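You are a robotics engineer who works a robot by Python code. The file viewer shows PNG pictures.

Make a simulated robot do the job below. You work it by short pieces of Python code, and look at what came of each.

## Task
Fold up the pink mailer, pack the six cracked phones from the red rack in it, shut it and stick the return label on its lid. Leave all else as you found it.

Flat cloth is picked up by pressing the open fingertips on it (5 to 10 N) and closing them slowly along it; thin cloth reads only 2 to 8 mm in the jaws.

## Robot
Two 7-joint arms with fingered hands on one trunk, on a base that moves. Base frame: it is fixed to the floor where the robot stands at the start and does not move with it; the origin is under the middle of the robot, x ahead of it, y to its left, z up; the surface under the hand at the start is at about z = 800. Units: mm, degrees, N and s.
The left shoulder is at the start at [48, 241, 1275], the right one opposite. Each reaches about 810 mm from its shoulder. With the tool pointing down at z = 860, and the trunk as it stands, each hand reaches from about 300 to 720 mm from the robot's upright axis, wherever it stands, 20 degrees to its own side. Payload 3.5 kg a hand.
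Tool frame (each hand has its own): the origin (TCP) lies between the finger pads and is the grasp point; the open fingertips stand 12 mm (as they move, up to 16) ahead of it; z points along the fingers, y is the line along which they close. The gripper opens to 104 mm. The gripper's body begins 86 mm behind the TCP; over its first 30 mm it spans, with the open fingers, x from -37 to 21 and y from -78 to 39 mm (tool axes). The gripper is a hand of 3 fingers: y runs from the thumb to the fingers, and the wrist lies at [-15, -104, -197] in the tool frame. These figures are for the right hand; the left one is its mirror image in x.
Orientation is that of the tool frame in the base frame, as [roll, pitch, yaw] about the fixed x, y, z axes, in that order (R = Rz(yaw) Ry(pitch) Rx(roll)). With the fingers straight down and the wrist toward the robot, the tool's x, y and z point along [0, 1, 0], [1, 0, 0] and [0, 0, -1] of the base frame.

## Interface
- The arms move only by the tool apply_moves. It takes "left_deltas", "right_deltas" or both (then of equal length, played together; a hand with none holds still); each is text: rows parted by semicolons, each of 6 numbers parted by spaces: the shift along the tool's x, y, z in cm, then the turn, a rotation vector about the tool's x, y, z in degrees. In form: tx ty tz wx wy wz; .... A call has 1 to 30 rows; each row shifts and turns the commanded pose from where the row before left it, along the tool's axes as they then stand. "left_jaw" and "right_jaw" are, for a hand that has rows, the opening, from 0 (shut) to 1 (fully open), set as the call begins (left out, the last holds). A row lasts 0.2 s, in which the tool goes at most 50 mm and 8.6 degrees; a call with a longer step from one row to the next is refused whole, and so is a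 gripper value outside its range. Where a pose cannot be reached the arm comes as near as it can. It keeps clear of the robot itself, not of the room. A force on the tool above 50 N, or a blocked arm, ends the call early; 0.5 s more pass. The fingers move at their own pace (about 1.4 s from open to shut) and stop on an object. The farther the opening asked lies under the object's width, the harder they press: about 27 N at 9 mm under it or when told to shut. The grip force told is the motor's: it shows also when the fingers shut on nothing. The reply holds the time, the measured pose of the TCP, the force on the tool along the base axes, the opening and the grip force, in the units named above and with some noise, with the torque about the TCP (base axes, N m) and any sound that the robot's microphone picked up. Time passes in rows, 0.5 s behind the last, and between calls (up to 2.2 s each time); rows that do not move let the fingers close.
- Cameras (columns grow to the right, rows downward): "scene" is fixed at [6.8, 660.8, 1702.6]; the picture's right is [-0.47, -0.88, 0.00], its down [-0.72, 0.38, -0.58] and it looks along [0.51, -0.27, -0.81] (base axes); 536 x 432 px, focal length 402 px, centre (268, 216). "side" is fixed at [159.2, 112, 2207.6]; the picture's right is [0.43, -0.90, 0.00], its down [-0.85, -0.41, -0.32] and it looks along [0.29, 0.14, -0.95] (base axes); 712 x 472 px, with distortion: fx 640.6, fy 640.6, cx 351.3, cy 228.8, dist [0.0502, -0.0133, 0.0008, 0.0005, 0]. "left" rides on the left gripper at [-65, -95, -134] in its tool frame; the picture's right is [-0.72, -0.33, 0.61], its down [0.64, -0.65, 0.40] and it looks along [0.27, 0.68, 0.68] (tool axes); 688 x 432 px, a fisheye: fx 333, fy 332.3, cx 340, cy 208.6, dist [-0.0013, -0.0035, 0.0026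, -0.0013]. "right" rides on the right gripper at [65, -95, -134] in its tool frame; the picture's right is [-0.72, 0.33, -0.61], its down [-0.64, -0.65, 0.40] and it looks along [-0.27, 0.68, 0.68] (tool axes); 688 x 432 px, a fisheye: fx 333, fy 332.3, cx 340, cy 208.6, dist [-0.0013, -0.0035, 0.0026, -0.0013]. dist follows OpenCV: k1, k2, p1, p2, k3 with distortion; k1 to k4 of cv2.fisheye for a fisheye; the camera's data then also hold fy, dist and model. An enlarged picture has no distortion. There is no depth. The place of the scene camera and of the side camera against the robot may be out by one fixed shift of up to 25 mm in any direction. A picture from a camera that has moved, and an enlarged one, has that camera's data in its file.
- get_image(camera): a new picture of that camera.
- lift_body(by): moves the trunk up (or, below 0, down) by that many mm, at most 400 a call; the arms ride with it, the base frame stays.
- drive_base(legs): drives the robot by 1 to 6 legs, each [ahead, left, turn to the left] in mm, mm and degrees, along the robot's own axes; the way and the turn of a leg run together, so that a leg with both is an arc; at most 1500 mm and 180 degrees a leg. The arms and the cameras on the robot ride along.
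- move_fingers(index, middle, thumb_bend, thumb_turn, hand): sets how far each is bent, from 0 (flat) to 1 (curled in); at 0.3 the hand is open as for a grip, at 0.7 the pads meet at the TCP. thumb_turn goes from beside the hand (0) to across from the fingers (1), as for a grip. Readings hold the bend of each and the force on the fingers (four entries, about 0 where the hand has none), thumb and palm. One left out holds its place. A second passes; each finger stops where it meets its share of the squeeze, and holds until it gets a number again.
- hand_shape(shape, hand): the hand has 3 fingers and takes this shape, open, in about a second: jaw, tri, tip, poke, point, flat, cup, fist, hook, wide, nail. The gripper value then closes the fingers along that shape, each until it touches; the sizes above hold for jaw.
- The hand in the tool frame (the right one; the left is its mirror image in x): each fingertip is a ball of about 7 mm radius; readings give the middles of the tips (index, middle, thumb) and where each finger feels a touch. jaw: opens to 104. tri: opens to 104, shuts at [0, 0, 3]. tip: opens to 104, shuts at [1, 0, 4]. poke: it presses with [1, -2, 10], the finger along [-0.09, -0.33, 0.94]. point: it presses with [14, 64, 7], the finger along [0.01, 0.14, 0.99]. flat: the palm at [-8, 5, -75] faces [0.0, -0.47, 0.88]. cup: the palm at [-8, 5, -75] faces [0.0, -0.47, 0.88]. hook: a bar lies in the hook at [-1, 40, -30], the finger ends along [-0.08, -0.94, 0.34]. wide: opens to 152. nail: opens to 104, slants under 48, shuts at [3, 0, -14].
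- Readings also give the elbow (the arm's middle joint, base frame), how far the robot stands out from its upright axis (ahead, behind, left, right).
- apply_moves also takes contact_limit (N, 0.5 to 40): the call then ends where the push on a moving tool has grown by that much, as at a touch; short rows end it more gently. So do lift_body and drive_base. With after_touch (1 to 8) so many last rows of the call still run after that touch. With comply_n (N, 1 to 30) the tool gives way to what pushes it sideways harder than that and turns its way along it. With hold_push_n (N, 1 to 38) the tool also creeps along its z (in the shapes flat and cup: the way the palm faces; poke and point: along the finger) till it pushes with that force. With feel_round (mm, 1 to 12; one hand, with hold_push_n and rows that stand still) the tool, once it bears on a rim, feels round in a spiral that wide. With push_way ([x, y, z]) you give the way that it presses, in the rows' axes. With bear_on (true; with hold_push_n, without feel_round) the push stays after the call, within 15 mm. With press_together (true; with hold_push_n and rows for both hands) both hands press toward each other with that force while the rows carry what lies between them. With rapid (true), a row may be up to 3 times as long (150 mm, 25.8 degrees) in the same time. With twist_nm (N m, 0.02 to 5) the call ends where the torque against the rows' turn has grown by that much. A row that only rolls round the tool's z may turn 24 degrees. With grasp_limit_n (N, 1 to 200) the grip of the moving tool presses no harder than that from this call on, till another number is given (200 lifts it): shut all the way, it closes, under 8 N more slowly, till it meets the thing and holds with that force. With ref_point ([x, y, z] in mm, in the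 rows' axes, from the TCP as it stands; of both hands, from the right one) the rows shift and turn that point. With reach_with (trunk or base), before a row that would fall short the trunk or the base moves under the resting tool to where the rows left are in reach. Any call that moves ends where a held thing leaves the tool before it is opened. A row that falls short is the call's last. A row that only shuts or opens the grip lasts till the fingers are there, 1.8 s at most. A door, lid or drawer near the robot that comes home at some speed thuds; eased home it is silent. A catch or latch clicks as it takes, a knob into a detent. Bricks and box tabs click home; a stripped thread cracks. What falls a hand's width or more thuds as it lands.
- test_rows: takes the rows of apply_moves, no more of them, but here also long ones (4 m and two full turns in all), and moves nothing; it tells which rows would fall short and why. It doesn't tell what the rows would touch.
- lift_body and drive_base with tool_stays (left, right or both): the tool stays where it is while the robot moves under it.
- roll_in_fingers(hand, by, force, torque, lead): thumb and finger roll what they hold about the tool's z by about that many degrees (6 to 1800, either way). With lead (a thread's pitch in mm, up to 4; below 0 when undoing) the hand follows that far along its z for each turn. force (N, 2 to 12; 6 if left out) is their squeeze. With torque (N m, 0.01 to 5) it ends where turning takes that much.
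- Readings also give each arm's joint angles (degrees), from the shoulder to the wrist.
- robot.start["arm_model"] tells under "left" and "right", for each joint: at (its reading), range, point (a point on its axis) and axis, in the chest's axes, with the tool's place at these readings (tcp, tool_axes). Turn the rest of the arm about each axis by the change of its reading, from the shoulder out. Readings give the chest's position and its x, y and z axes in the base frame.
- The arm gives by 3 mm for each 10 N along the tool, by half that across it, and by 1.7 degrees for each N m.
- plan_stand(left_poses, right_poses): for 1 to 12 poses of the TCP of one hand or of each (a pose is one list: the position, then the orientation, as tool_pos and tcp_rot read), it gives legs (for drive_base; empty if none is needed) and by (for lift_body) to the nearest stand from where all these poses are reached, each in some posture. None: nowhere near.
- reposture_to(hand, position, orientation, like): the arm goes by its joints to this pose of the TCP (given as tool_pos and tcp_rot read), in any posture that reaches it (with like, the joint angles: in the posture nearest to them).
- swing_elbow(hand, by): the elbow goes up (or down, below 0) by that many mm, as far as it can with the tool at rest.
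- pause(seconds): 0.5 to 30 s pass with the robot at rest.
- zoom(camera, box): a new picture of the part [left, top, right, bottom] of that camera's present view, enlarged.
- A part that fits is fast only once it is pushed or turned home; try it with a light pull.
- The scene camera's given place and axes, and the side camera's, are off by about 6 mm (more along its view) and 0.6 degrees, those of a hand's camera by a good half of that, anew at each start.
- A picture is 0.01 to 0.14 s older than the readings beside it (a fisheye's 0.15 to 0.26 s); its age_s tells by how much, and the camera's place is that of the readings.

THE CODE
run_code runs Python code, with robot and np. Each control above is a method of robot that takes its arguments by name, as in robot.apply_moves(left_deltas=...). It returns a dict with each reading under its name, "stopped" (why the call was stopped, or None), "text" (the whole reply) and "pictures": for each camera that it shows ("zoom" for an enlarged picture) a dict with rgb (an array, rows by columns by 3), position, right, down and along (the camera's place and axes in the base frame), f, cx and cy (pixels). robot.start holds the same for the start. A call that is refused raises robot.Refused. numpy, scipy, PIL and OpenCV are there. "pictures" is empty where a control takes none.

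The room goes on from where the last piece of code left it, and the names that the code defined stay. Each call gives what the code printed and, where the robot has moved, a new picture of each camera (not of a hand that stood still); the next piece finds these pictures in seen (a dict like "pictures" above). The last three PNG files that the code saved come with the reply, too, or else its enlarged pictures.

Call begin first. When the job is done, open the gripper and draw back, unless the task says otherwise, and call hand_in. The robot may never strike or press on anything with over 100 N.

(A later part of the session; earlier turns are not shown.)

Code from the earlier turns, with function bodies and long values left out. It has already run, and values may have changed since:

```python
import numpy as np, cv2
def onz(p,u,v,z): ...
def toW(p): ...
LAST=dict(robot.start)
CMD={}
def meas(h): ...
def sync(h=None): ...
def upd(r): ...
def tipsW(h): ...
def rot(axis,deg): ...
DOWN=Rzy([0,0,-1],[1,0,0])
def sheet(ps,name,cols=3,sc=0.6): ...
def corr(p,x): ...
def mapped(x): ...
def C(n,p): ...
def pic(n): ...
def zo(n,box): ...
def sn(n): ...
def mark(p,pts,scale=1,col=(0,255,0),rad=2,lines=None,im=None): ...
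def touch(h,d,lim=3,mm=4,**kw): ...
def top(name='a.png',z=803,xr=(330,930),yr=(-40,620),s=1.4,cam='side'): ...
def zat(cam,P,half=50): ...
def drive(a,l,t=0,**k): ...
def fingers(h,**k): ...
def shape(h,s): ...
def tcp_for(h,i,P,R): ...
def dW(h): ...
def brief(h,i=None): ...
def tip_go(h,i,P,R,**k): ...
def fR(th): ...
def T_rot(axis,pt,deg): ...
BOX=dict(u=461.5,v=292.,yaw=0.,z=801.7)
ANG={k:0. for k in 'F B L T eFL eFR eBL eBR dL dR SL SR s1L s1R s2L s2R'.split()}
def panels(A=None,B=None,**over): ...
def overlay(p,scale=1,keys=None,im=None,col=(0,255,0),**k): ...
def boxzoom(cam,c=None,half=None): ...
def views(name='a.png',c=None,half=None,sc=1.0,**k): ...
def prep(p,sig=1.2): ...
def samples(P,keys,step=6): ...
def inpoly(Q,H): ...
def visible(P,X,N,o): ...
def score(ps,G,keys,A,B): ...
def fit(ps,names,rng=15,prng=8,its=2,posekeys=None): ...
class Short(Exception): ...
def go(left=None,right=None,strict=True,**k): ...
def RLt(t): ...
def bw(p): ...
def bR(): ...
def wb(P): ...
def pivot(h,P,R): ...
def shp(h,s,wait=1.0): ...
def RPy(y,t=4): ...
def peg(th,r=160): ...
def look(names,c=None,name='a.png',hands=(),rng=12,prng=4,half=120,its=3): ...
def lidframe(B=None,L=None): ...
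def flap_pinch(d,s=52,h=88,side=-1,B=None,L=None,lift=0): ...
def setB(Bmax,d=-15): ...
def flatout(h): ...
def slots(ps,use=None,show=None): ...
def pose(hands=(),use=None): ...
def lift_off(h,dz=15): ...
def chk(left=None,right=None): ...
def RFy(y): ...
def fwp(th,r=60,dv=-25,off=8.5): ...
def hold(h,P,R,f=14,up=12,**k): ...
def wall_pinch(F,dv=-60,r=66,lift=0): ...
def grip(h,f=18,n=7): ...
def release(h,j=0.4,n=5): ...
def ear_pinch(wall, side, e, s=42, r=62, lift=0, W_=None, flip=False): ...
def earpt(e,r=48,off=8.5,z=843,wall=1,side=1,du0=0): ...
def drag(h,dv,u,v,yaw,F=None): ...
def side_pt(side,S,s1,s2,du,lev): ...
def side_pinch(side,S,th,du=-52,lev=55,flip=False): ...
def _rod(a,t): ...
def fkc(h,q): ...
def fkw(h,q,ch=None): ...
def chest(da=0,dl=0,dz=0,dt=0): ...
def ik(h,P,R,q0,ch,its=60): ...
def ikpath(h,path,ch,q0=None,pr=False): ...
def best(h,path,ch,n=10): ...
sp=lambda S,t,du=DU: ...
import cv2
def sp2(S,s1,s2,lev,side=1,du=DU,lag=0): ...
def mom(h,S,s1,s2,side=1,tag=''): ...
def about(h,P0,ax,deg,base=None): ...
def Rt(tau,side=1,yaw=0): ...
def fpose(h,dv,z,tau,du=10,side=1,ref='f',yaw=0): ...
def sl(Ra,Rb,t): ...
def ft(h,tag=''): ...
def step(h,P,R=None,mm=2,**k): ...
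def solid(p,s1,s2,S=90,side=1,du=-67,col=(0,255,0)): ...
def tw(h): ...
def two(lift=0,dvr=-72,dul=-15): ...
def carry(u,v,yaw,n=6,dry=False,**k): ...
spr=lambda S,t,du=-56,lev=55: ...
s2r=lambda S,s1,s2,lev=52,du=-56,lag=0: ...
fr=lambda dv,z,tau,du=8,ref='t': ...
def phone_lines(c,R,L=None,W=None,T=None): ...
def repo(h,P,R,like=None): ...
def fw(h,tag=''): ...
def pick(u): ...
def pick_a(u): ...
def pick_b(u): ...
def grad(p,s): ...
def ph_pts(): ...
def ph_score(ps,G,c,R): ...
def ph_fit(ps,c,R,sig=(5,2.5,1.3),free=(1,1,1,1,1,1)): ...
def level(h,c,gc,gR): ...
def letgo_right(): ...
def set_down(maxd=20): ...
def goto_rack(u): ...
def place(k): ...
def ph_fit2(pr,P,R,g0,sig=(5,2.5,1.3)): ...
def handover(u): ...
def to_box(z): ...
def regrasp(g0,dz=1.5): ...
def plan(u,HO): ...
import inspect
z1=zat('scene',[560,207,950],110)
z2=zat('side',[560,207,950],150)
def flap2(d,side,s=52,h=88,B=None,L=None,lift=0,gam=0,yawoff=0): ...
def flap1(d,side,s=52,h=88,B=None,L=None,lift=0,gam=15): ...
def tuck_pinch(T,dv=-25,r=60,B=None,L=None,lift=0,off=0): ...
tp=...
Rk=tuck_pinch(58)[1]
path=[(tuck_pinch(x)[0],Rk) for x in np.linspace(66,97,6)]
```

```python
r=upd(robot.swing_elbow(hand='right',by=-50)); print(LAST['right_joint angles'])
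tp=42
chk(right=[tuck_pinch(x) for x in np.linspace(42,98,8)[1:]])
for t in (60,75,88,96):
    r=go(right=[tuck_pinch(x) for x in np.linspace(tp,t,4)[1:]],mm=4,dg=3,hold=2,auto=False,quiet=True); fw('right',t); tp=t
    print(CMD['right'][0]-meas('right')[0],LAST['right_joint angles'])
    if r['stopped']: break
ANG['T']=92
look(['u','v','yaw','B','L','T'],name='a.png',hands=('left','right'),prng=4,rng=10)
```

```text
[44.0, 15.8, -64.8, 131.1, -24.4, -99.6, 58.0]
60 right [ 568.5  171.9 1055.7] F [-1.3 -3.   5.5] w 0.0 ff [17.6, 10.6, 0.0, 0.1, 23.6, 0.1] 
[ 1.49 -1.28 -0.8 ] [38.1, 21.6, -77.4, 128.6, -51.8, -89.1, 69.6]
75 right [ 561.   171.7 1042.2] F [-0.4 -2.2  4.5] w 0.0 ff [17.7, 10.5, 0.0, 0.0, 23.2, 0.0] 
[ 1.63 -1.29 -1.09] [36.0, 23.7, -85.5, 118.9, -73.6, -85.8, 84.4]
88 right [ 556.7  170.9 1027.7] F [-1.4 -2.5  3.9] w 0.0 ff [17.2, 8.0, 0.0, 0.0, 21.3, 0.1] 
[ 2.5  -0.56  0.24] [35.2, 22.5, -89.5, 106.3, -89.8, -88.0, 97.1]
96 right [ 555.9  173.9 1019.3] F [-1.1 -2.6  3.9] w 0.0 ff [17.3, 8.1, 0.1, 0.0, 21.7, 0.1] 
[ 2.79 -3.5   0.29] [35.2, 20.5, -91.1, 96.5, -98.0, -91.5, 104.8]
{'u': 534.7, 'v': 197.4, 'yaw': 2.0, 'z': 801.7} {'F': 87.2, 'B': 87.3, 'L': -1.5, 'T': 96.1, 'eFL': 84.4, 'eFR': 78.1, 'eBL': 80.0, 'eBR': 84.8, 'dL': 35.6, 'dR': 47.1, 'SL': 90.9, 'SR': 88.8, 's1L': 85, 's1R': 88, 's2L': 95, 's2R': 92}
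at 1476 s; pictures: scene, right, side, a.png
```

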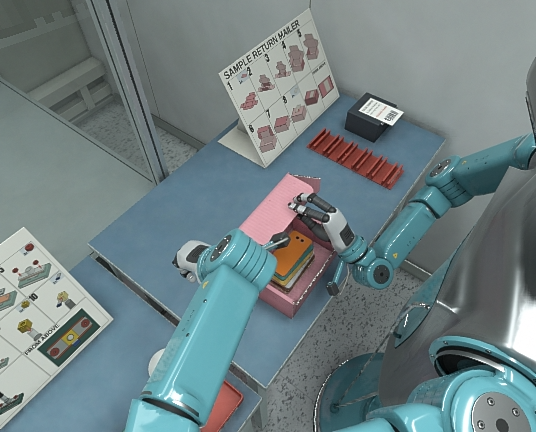

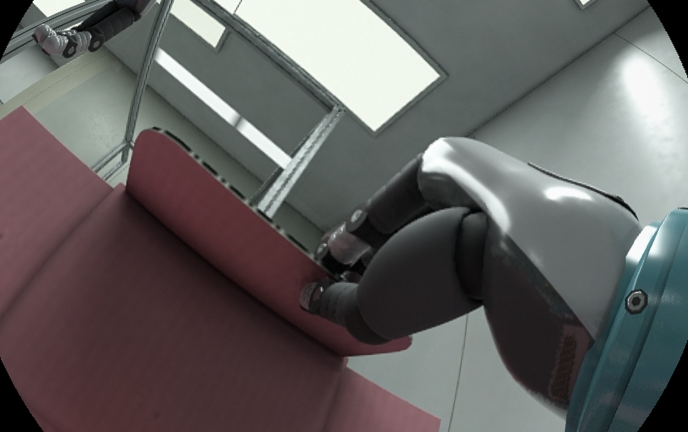

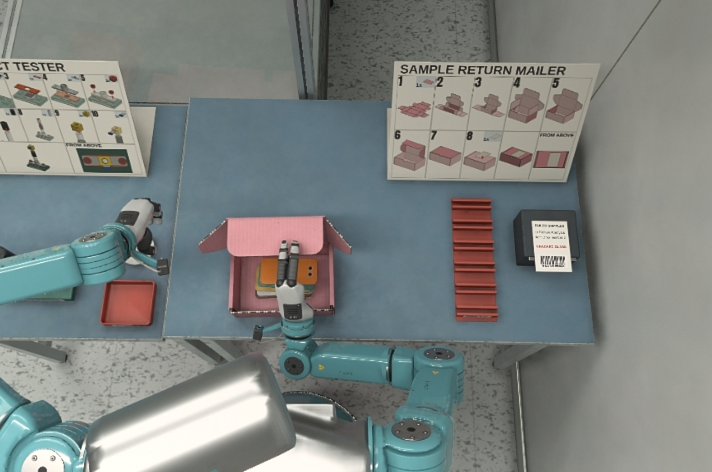

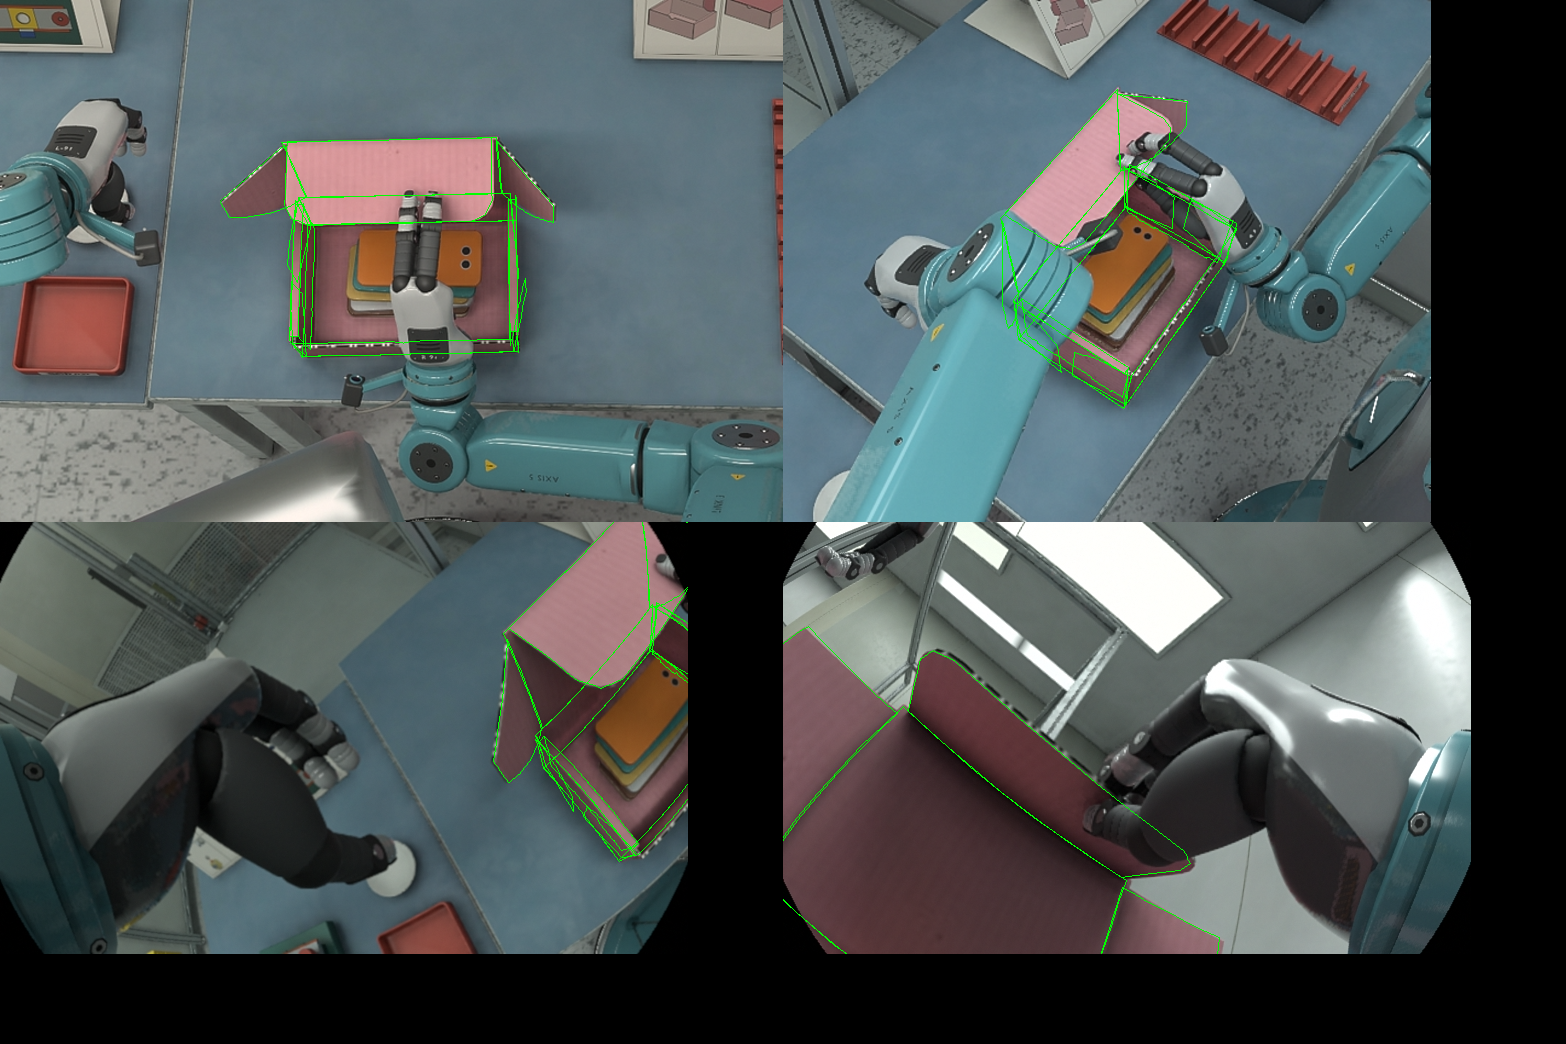

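```python
BOXs=dict(BOX); BOX.update(u=531,v=196,yaw=1.5); ANG.update(B=86,L=-1.8)
r=go(right=[tuck_pinch(x) for x in (88,78,70,63)],mm=4,dg=3,hold=2,auto=False,quiet=True); fw('right')
release('right',0.4,5); fw('right')
P,R=CMD['right']
path=[(P-R[:,2]*50,R),(P-R[:,2]*50+[0,-150,0],R)]
chk(right=path); go(right=path,mm=12,hold=2)
BOX.update(BOXs); ANG['T']=62
look(['u','v','yaw','B','L','T','dL','dR'],name='a.png',hands=('left','right'),prng=4,rng=10)
z1=zat('scene',[535,197,840],45); z2=zat('side',[535,197,840],70)
sheet([z1['rgb'],z2['rgb']],'b.png',2,1.2)
```

```text
right [ 570.   173.5 1050. ] F [-0.2 -0.7  1. ] w 0.0 ff [18.3, 8.2, 0.0, 0.0, 24.7, 0.0] 
dev right [ 0.36  1.85 -3.2 ]
 right [ 571.1  173.9 1049.1] F [-0.3 -0.5  0.6] w 42.7 ff [0.1, 0.0, 0.0, 0.0, 0.0, 0.0] 
Traceback (most recent call last):
  File "code186", line 6, in <module>
    chk(right=path); go(right=path,mm=12,hold=2)
    ~~~^^^^^^^^^^^^
  File "code76", line 7, in chk
    if 'fall short' in t: raise Short(t.split('\n')[0])
                          ^^^^^^^^^^^^^^^^^^^^^^^^^^^^^
Short: right hand would fall short: row 1, 2 (row 1: the arm would meet the robot's body; short by 33.0 mm and 0.0 degrees; the last pose is in reach with the trunk moved by 50.0 mm; with reach_with the robot looks for a place from which the rows are in reach)
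at 1482 s; pictures: scene, right, side
```

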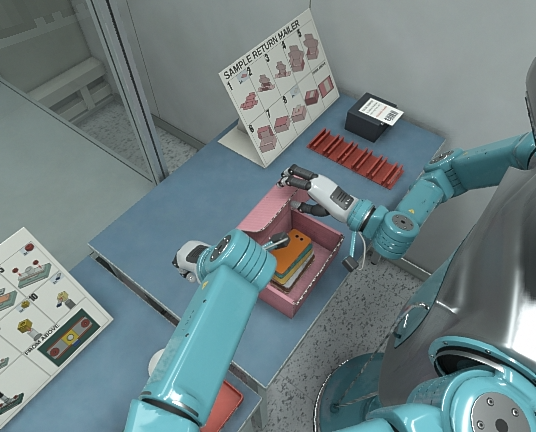

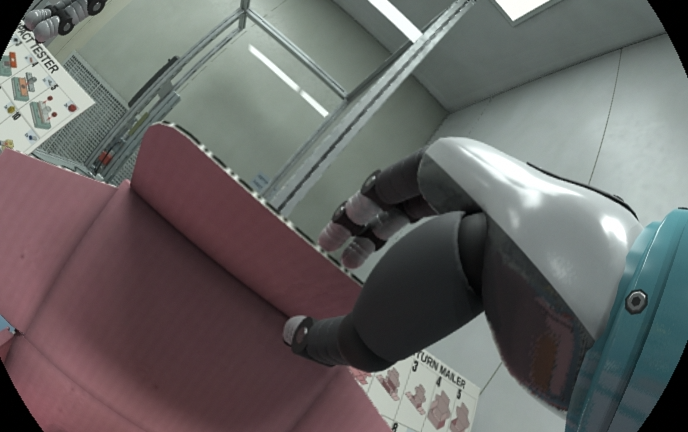

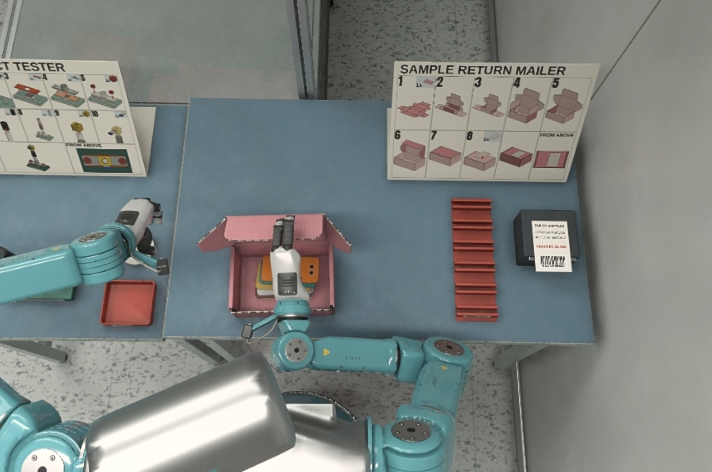

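```python
drive(-70,0,tool_stays='both'); sync(); fw('right')
P,R=CMD['right']
path=[(P-R[:,2]*50,R),(P-R[:,2]*50+[0,-170,0],R)]
chk(right=path); go(right=path,mm=12,hold=2)
BOX.update(BOXs); ANG['T']=62
look(['u','v','yaw','B','L','T','dL','dR'],name='a.png',hands=('left','right'),prng=4,rng=10)
z1=zat('scene',[535,197,840],45); z2=zat('side',[535,197,840],70)
sheet([z1['rgb'],z2['rgb']],'b.png',2,1.2)
```

```text
base [ 51.5 210.4] -0.3 None
 right [ 569.4  174.2 1050.2] F [ 0.2 -1.1  0.1] w 42.7 ff [0.1, 0.1, 0.0, 0.0, 0.1, 0.0] 
{'u': 534.5, 'v': 197.9, 'yaw': 2.3, 'z': 801.7} {'F': 87.2, 'B': 86.0, 'L': -1.5, 'T': 62.3, 'eFL': 84.4, 'eFR': 78.1, 'eBL': 80.0, 'eBR': 84.8, 'dL': 35.4, 'dR': 46.7, 'SL': 90.9, 'SR': 88.8, 's1L': 85, 's1R': 88, 's2L': 95, 's2R': 92}
at 1489 s; pictures: scene, right, side, a.png, b.png
```

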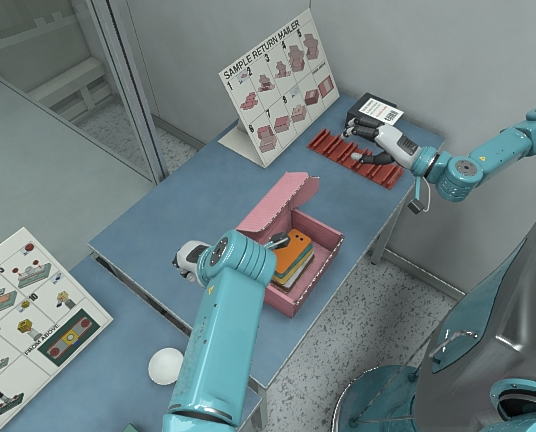

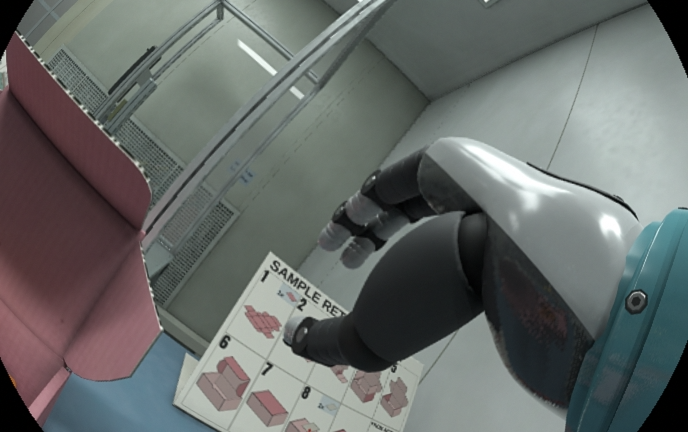

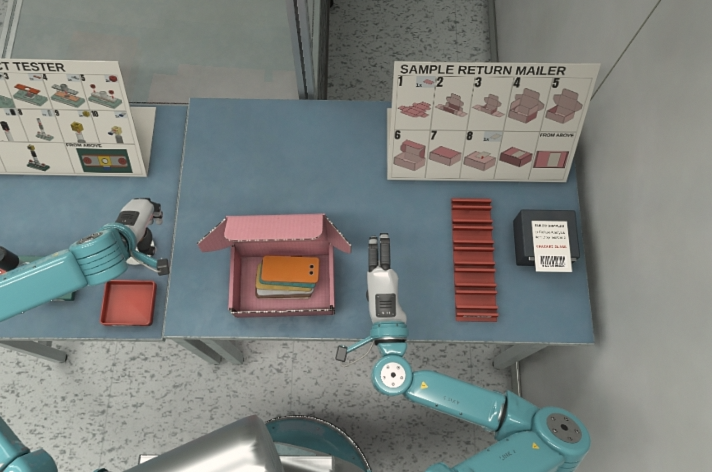

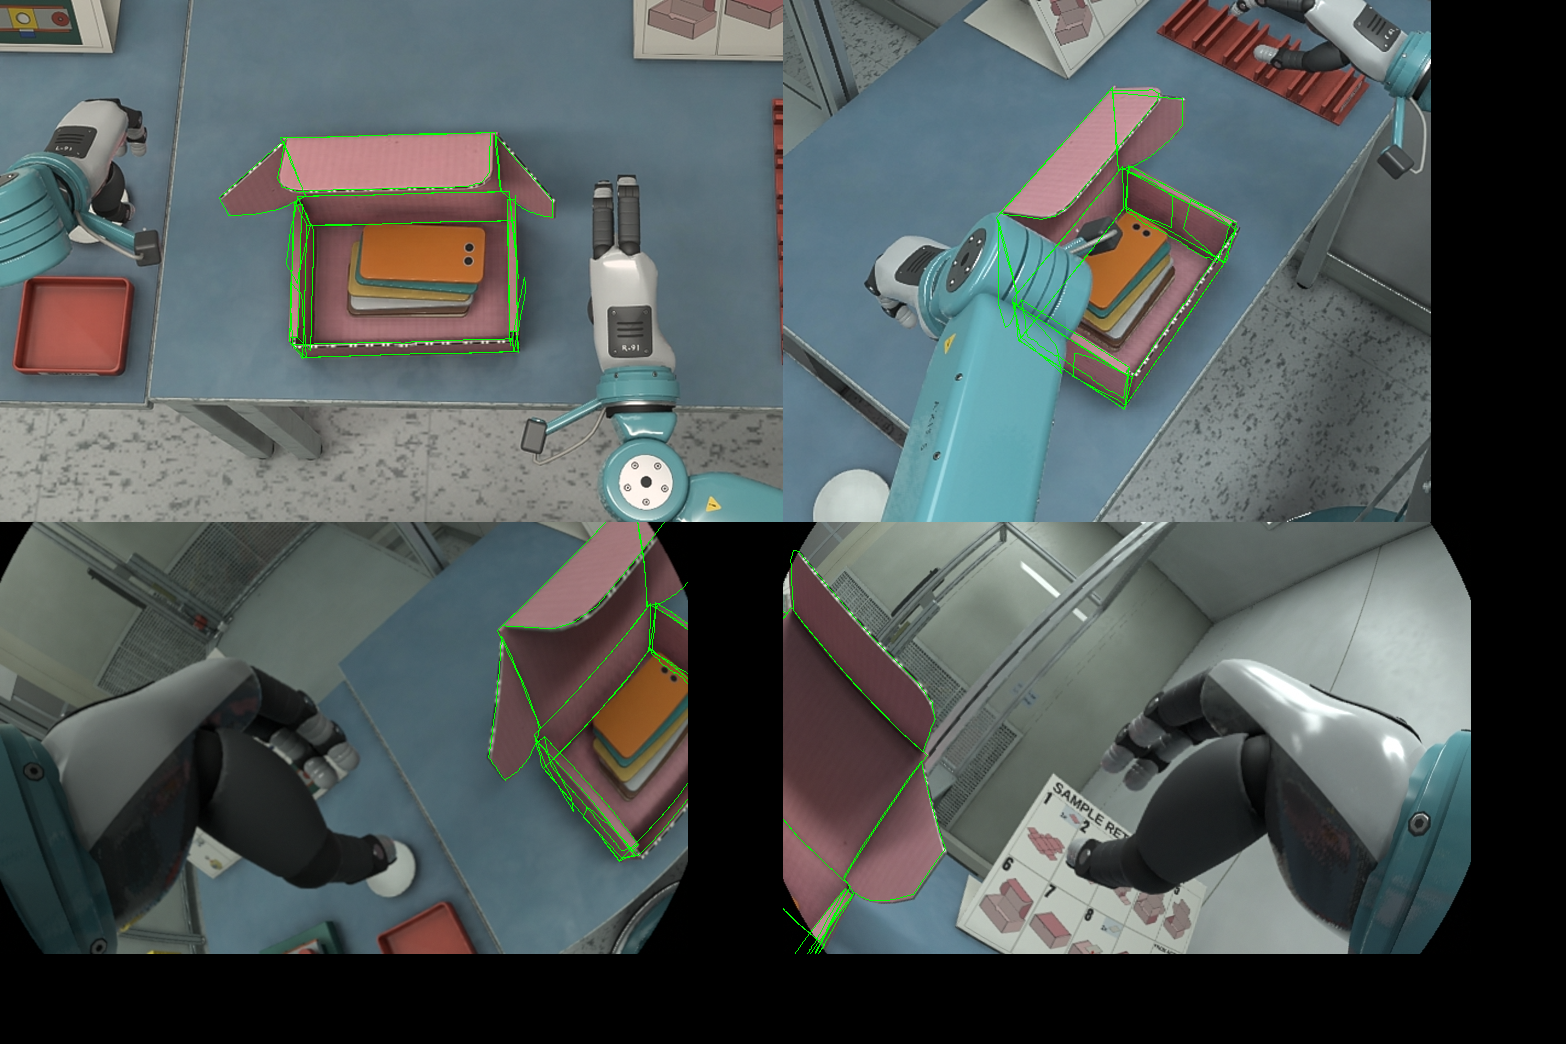

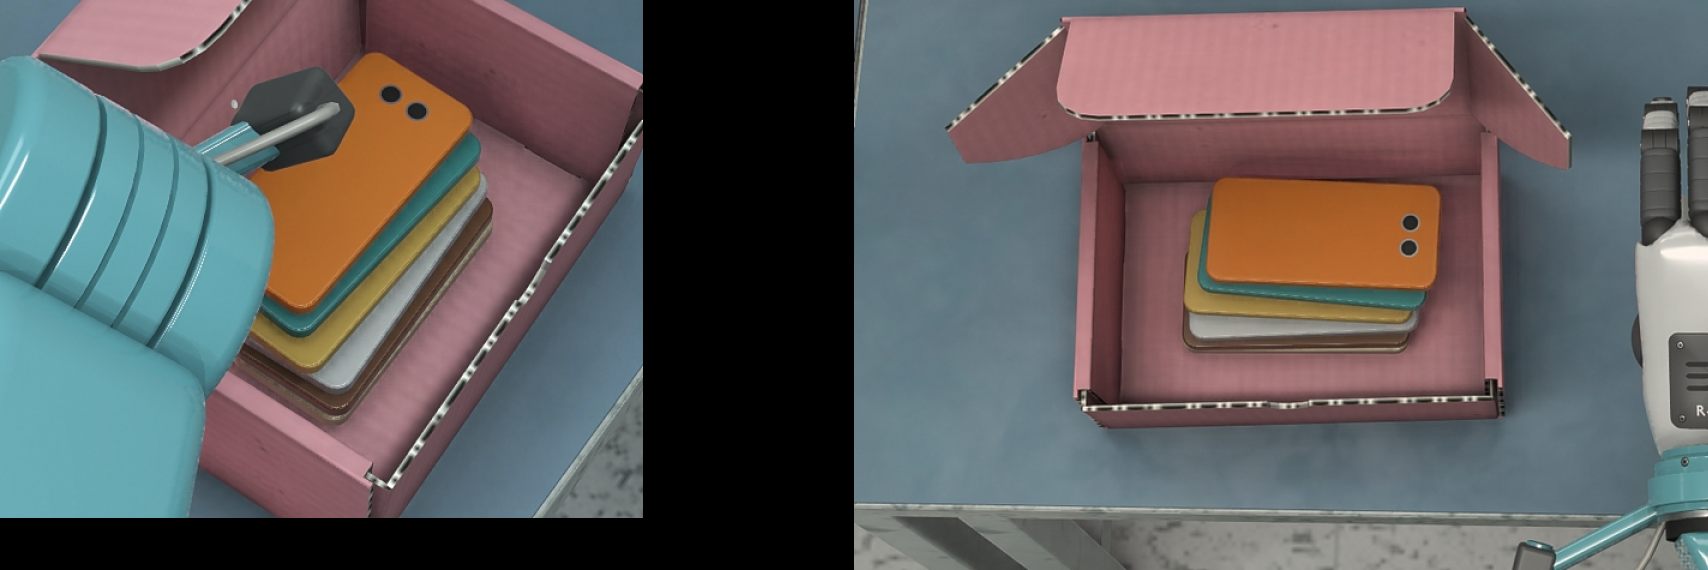

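```python
zA=zat('side',[535,197,840],50)
r=upd(robot.pause(seconds=15))
zB=zat('side',[535,197,840],50)
A_=np.asarray(zA['rgb']).astype(int);B_=np.asarray(zB['rgb']).astype(int)
D=np.clip(128+2*(B_-A_),0,255)
sheet([A_,B_,D],'a.png',3,0.9)
def orange(p):
    im=cv2.cvtColor(np.asarray(p['rgb']).astype(np.uint8),cv2.COLOR_RGB2HSV); m=((im[...,0]>8)&(im[...,0]<19)&(im[...,1]>170)&(im[...,2]>110)).astype(np.uint8)
    m=cv2.morphologyEx(m,cv2.MORPH_OPEN,np.ones((5,5),np.uint8))
    cs,_=cv2.findContours(m,cv2.RETR_EXTERNAL,cv2.CHAIN_APPROX_NONE); c=max(cs,key=cv2.contourArea)[:,0,:]
    Pw=np.array([wb(onz(p,q,851.5)) for q in c[::3]])[:,:2].astype(np.float32)
    return cv2.minAreaRect(Pw)
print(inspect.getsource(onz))
print(orange(zA),orange(zB))
```

```text
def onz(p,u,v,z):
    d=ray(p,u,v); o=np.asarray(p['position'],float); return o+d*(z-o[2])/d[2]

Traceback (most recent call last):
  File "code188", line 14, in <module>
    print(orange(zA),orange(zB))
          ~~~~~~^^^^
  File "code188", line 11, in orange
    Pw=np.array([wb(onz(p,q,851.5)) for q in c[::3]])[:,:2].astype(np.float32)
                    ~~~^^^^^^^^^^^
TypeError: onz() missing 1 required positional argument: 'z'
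at 1504 s; pictures: scene, side, a.png
```

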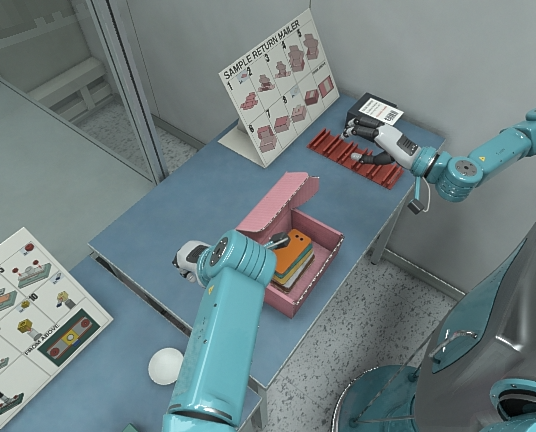

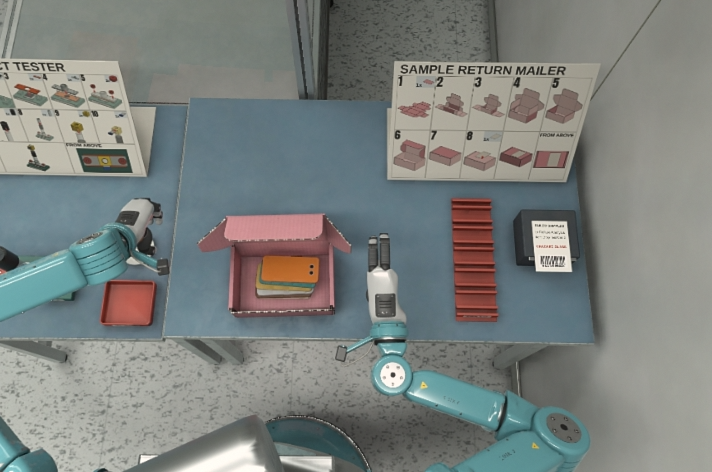

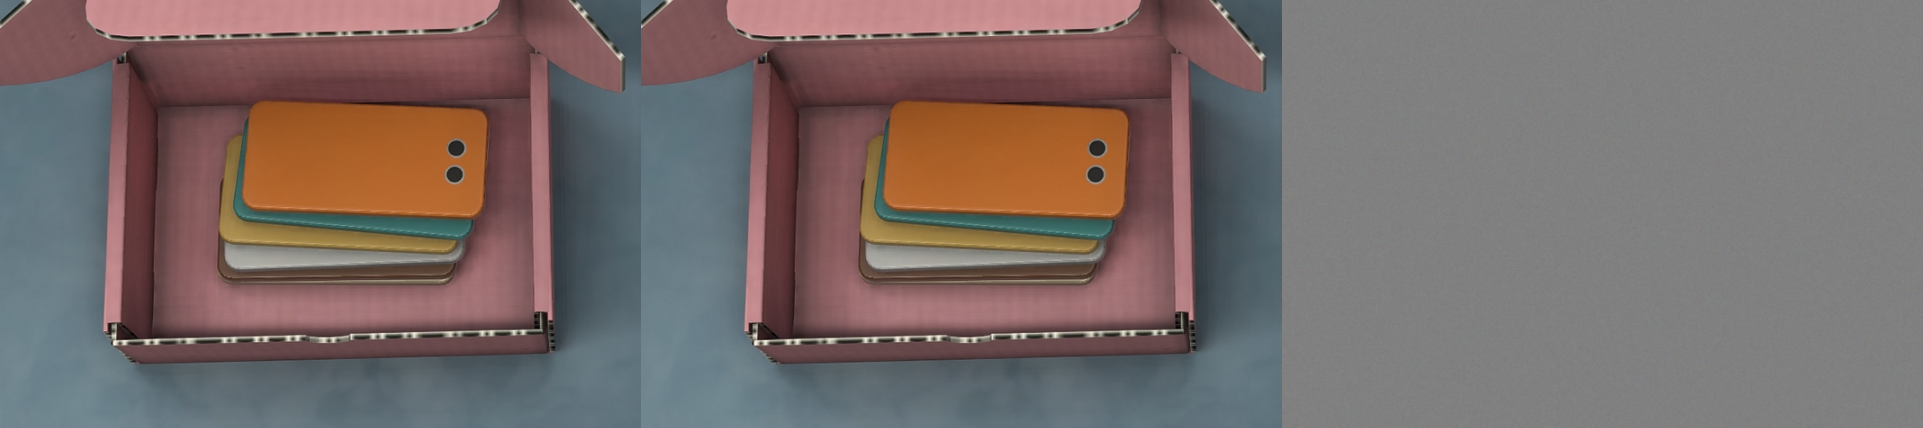

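```python
def orange(p):
    im=cv2.cvtColor(np.asarray(p['rgb']).astype(np.uint8),cv2.COLOR_RGB2HSV); m=((im[...,0]>8)&(im[...,0]<19)&(im[...,1]>150)&(im[...,2]>110)).astype(np.uint8)
    m=cv2.morphologyEx(m,cv2.MORPH_OPEN,np.ones((5,5),np.uint8))
    cs,_=cv2.findContours(m,cv2.RETR_EXTERNAL,cv2.CHAIN_APPROX_NONE); c=max(cs,key=cv2.contourArea)[:,0,:]
    Pw=np.array([wb(onz(p,q[0],q[1],851.5)) for q in c[::3]])[:,:2].astype(np.float32)
    rc=cv2.minAreaRect(Pw); return np.round(rc[0],1),np.round(rc[1],1),round(rc[2],1),cv2.boxPoints(rc).round(1).tolist()
print(orange(zB))
P,R=CMD['right']; path=[(np.array([540,-110,1050.]),R)]
chk(right=path); go(right=path)
r=upd(robot.hand_shape(shape='point',hand='left')); sync()
print(LAST['left_fingertips'],LAST['left_bend'])
RD=bR()@DOWN
def idx(du,dv,z,R=RD):
    t=np.array(LAST['left_fingertips'][0]); return (bw([du,dv,z])-R@t,R)
path=[(np.array([440,400,1000.]),RD),idx(-30,0,950),idx(22,-91,905)]
E,M,qs=ikpath('left',path,chest(),pr=True)
chk(left=path)
```

```text
(array([ 23.5, -16.7]), array([124.2,  58.4]), 86.3, [[-9.699999809265137, -76.9000015258789], [48.599998474121094, -80.5999984741211], [56.599998474121094, 43.400001525878906], [-1.7000000476837158, 47.099998474121094]])
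[[-13.9, 67.5, -2.2], [9.4, -8.0, -55.5], [-18.4, 32.6, -25.4]] [0.26, 0.98, 0.97, 0.6]
[ 83.  57. -90. 143.  40. -88.  90.] 0.0 1.0 elb [ 289.  687. 1209.]
[  85.   12. -103.  120.   40.  -97.  113.] 0.0 18.0 elb [ 399.  486. 1192.]
[ 72.  -2. -95.  89.  30. -91.  97.] 0.0 21.0 elb [ 379.  408. 1128.]
at 1507 s; pictures: scene, right, left, side
```

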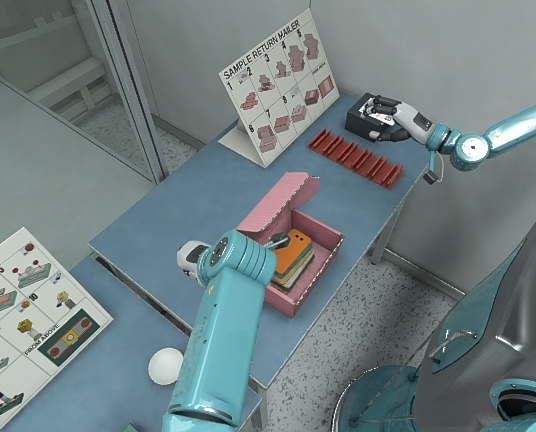

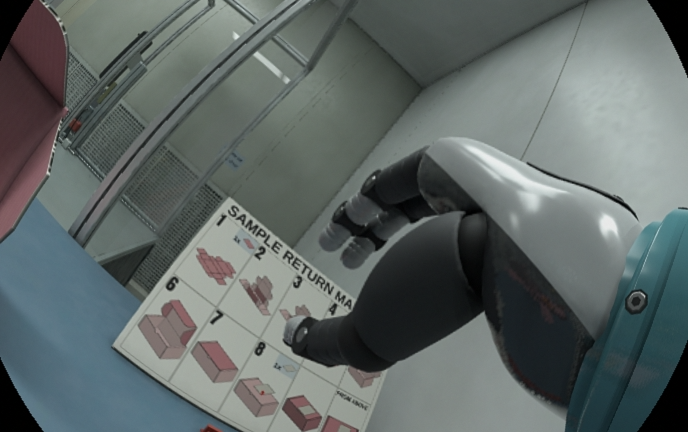

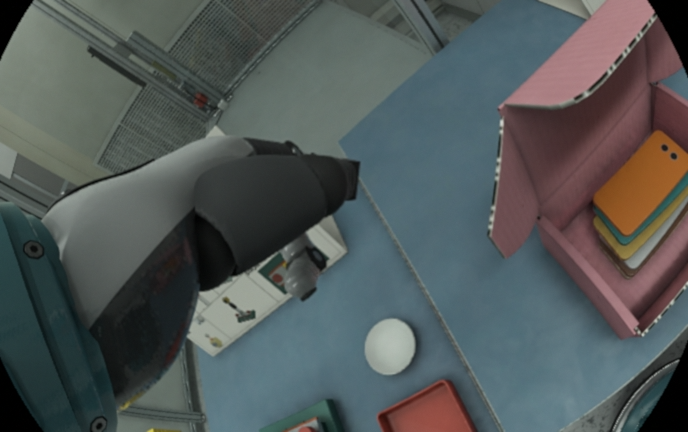

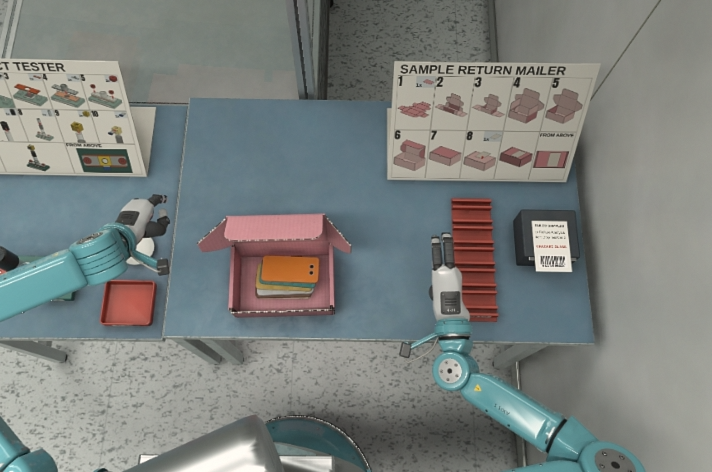

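```python
r=upd(robot.move_fingers(index=0.26,middle=0.98,thumb_bend=0.92,thumb_turn=1.0,hand='left')); sync()
print(LAST['left_fingertips'],LAST['left_bend'],LAST['left_finger forces'])
RD=bR()@rot('u',-6)@DOWN; print(RD[:,2])
def idx(du,dv,z,R=None):
    R=RD if R is None else R
    t=np.array(LAST['left_fingertips'][0]); return (bw([du,dv,z])-R@t,R)
path=[(np.array([470,420,990.]),RD),idx(-25,120,935),idx(-25,-50,935),idx(20,-89.5,905)]
E,M,qs=ikpath('left',path,chest(),pr=True)
chk(left=path); go(left=path,mm=20,hold=3); ft('left'); print(wb(tipsW('left')[0]))
```

```text
[[-7.3, 64.2, 0.8], [10.1, -10.4, -54.1], [-10.7, 29.3, -23.7]] [0.26, 0.98, 0.97, 0.94] [0.0, 0.0, 0.0, 0.1, 0.1, 0.0]
[ 0.   -0.1  -0.99]
[ 70.  64. -78. 137.  40. -76.  80.] 0.0 7.0 elb [ 252.  708. 1189.]
[ 63.  43. -86. 135.  24. -90.  94.] 0.0 9.0 elb [ 312.  632. 1125.]
[ 74.   7. -95. 111.  30. -96. 107.] 0.0 19.0 elb [ 385.  459. 1138.]
[ 67.   1. -90.  93.  25. -88.  96.] 0.0 24.0 elb [ 371.  425. 1109.]
 left f [-17.6 -79.2 128.2] th [-15.7 -90.1 126.1] F [0.1 0.5 0.4] w 27.4 ff [0.1, 0.0, 0.0, 0.0, 0.1, 0.0] 
[ 19.62 -90.87 903.46]
at 1514 s; pictures: scene, left, side
```

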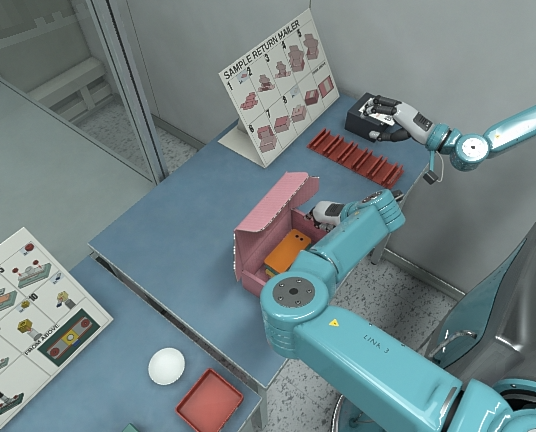

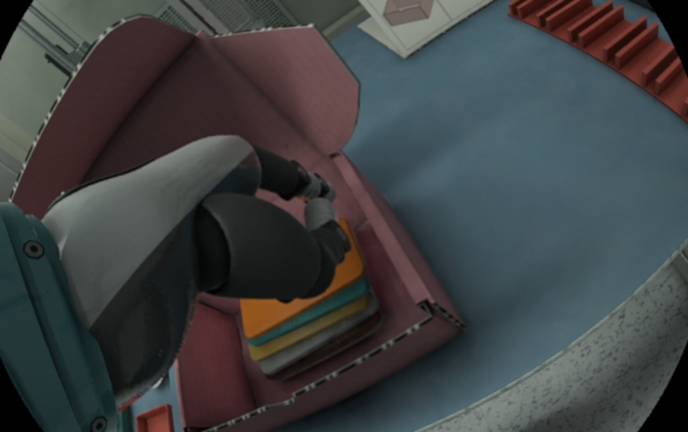

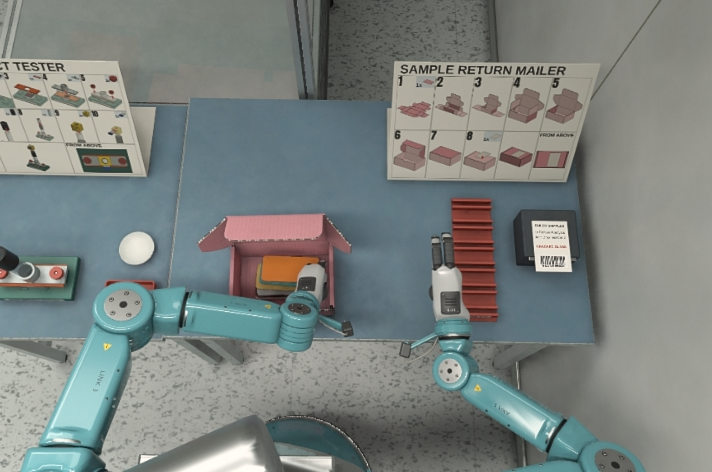

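```python
RD=bR()@rot('u',-13)@DOWN
go(left=idx(20,-87.5,895),mm=8,hold=2); print(wb(tipsW('left')[0]))
e=np.array([20,-88.5,895])-wb(tipsW('left')[0]); e=e+[0,1,0]; print(e)
r=go(left=idx(20+e[0],-88.5+e[1],842+e[2]),mm=4,contact_limit=2.5,hold=2,auto=False); print(wb(tipsW('left')[0])); fw('left'); print(LAST['left_touch'])
```

```text
[ 21.56 -87.63 894.31]
[-1.56  0.13  0.69]
[ 19.   -88.91 844.11]
 left [492.6 114.4 842.8] F [-1.   0.5 -0.6] w 27.4 ff [0.0, 0.0, 0.0, 0.1, 0.0, 0.0] 
[[-6.7, -1.8, 3.8], [11.2, 0.0, 1.7], [-1.8, -5.2, 3.3]]
at 1518 s; pictures: scene, left, side
```

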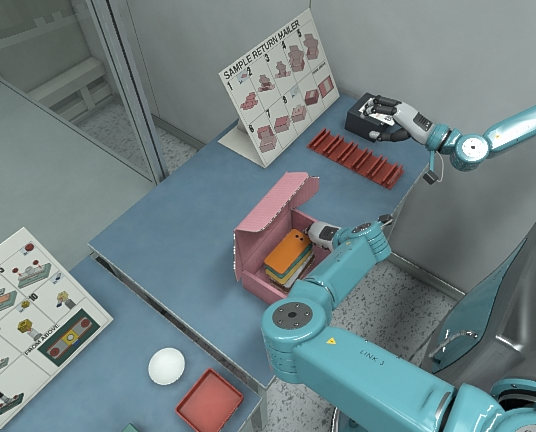

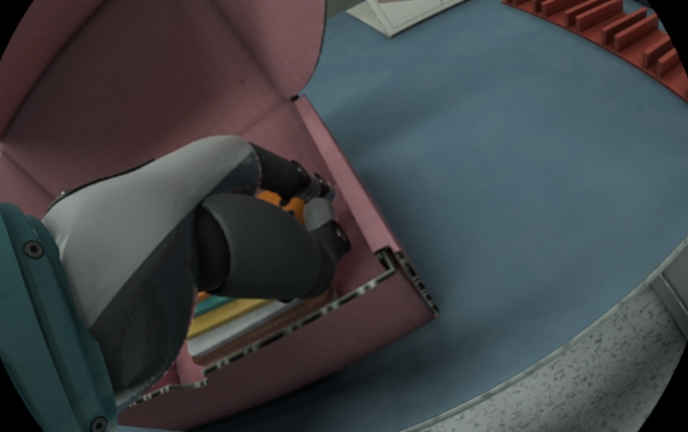

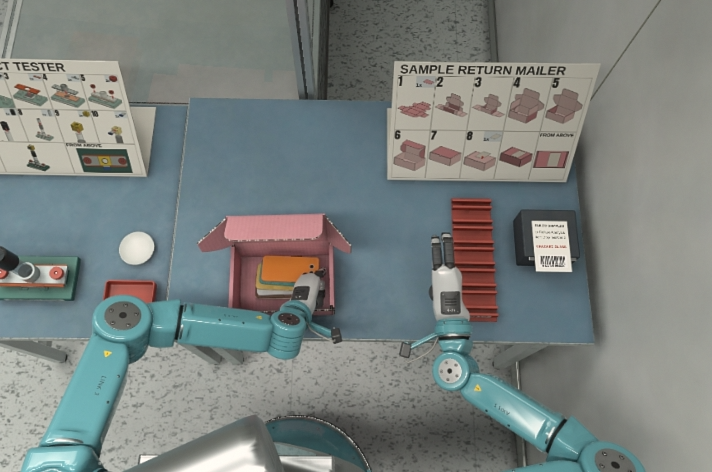

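```python
P,R=CMD['left']; cur=wb(tipsW('left')[0])
def tipgo(du,dv,z,R,**k):
    err=wb(CMD['left'][0]+CMD['left'][1]@np.array(LAST['left_fingertips'][0]))-wb(tipsW('left')[0])
    if np.linalg.norm(LAST['left_force'])>2: err*=0
    r=go(left=idx(du+err[0],dv+err[1],z+err[2],R),auto=False,quiet=True,**k); print(wb(tipsW('left')[0]).round(1),toW(LAST['left_force']).round(1),LAST['left_finger forces'],r['stopped']); return r
RD2=bR()@rot('u',-5)@DOWN
tipgo(19,-83,841,bR()@rot('u',-9)@DOWN,mm=2,dg=1.5,hold=2)
tipgo(19,-77,840,RD2,mm=2,dg=1.5,hold=2)
tipgo(19,-71,840,RD2,mm=2,hold=2)
tipgo(19,-78,840,RD2,mm=3,hold=1)
tipgo(19,-78,905,RD2,mm=8,hold=2)
zB=zat('side',[535,197,840],50); z1=zat('scene',[535,197,840],45)
sheet([z1['rgb'],zB['rgb']],'b.png',2,1.2)
```

```text
[ 18.2 -82.7 839.7] [ 0.3 -0.1 -0.6] [0.1, 0.0, 0.1, 0.0, 0.0, 0.0] None
[ 19.6 -77.3 839.8] [-0.6 -0.4 -0.2] [0.1, 0.0, 0.0, 0.0, 0.1, 0.1] None
[ 18.5 -70.4 840.9] [ 0.4 -0.1  0.7] [0.0, 0.0, 0.1, 0.0, 0.0, 0.1] None
[ 20.1 -76.6 839.6] [-0.5 -2.  -0.5] [0.1, 0.0, 0.1, 0.0, 0.0, 0.1] None
[ 20.4 -76.4 905.2] [-0.2  0.7 -0.3] [0.0, 0.1, 0.0, 0.1, 0.1, 0.0] None
at 1527 s; pictures: scene, left, side, b.png
```

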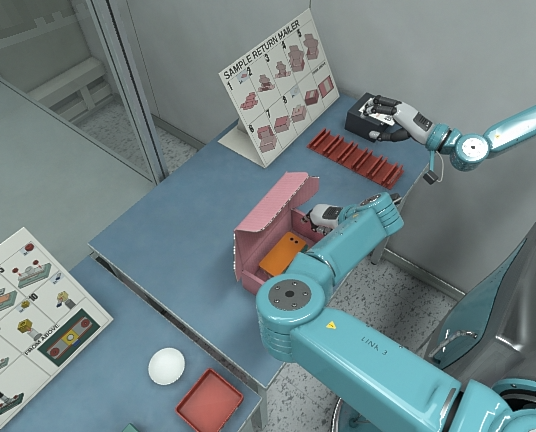

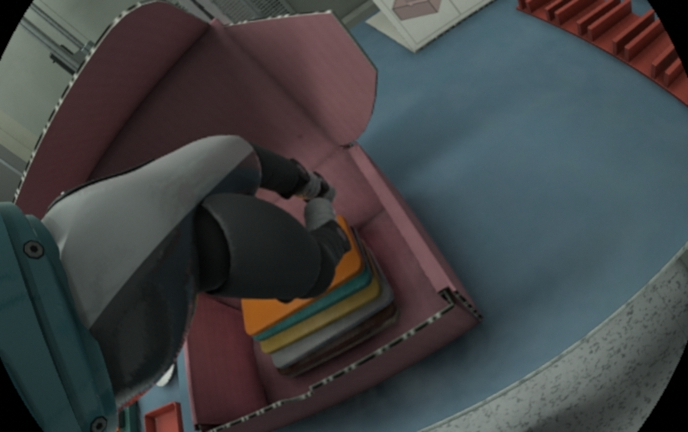

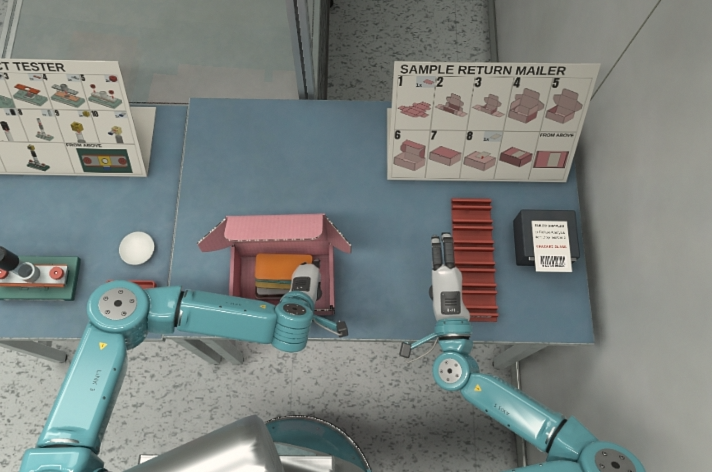

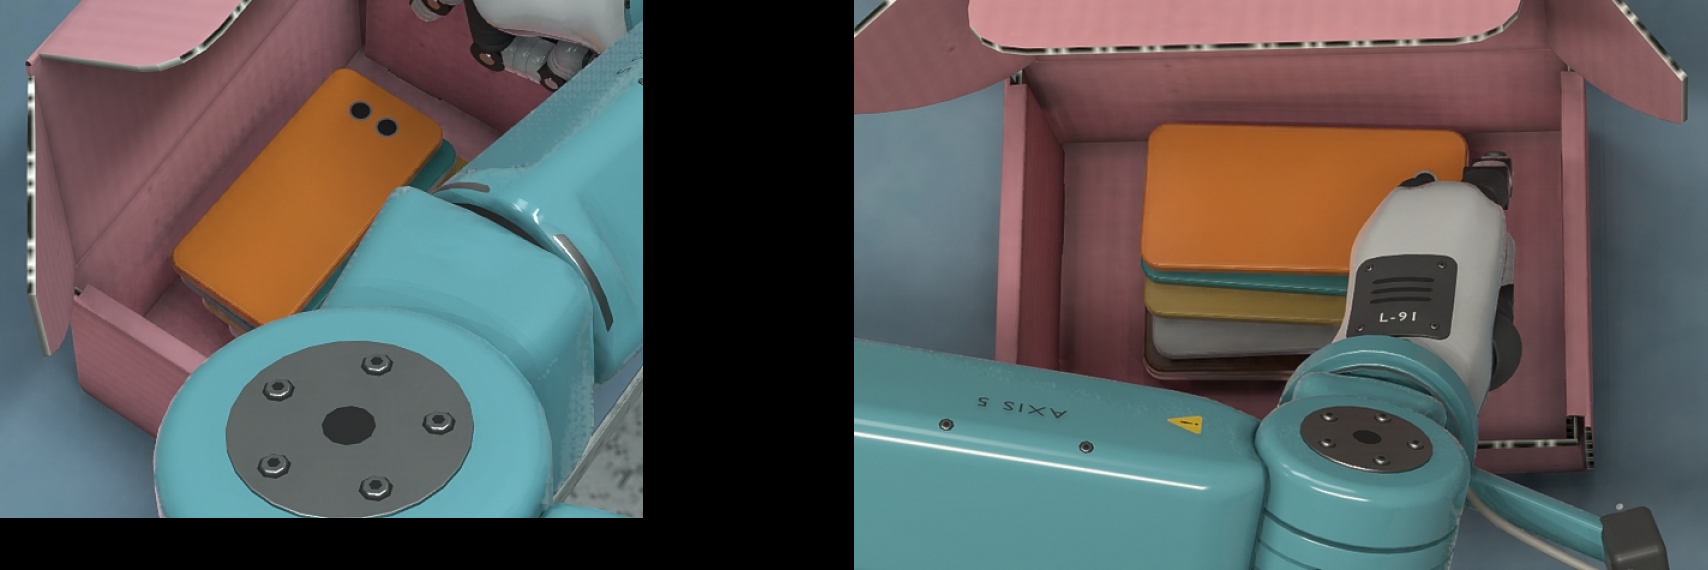

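```python
print(orange(zB))
RD3=bR()@DOWN
chk(left=[idx(40,0,895,RD3),idx(63,0,870,RD3),idx(63,0,845,RD3)])
tipgo(40,0,895,RD3,mm=12,hold=1)
tipgo(63,0,866,RD3,mm=6,hold=2)
tipgo(63,0,864,RD3,mm=3,hold=2)
tipgo(63,0,847,RD3,mm=2,hold=2,contact_limit=2)
z1=zat('scene',[560,197,850],35); sheet([z1['rgb']],'b.png',1,1.2)
```

```text
(array([29.1, -1.9]), array([124. ,  58.3]), 86.9, [[-3.299999952316284, -62.29999923706055], [54.900001525878906, -65.4000015258789], [61.5, 58.5], [3.299999952316284, 61.599998474121094]])
[ 39.8  -0.4 894.4] [ 0.1 -0.9  0. ] [0.1, 0.1, 0.0, 0.1, 0.1, 0.0] None
[ 63.2  -0.7 866.2] [0.1 0.  1. ] [0.0, 0.0, 0.1, 0.0, 0.0, 0.1] None
[ 62.7  -0.3 863.4] [-0.8  0.5 -0.2] [0.1, 0.0, 0.1, 0.0, 0.0, 0.0] None
[ 59.9  -0.4 846.6] [ 0.6  0.2 -0.4] [0.0, 0.0, 0.1, 0.0, 0.0, 0.0] None
at 1534 s; pictures: scene, left, side, b.png
```

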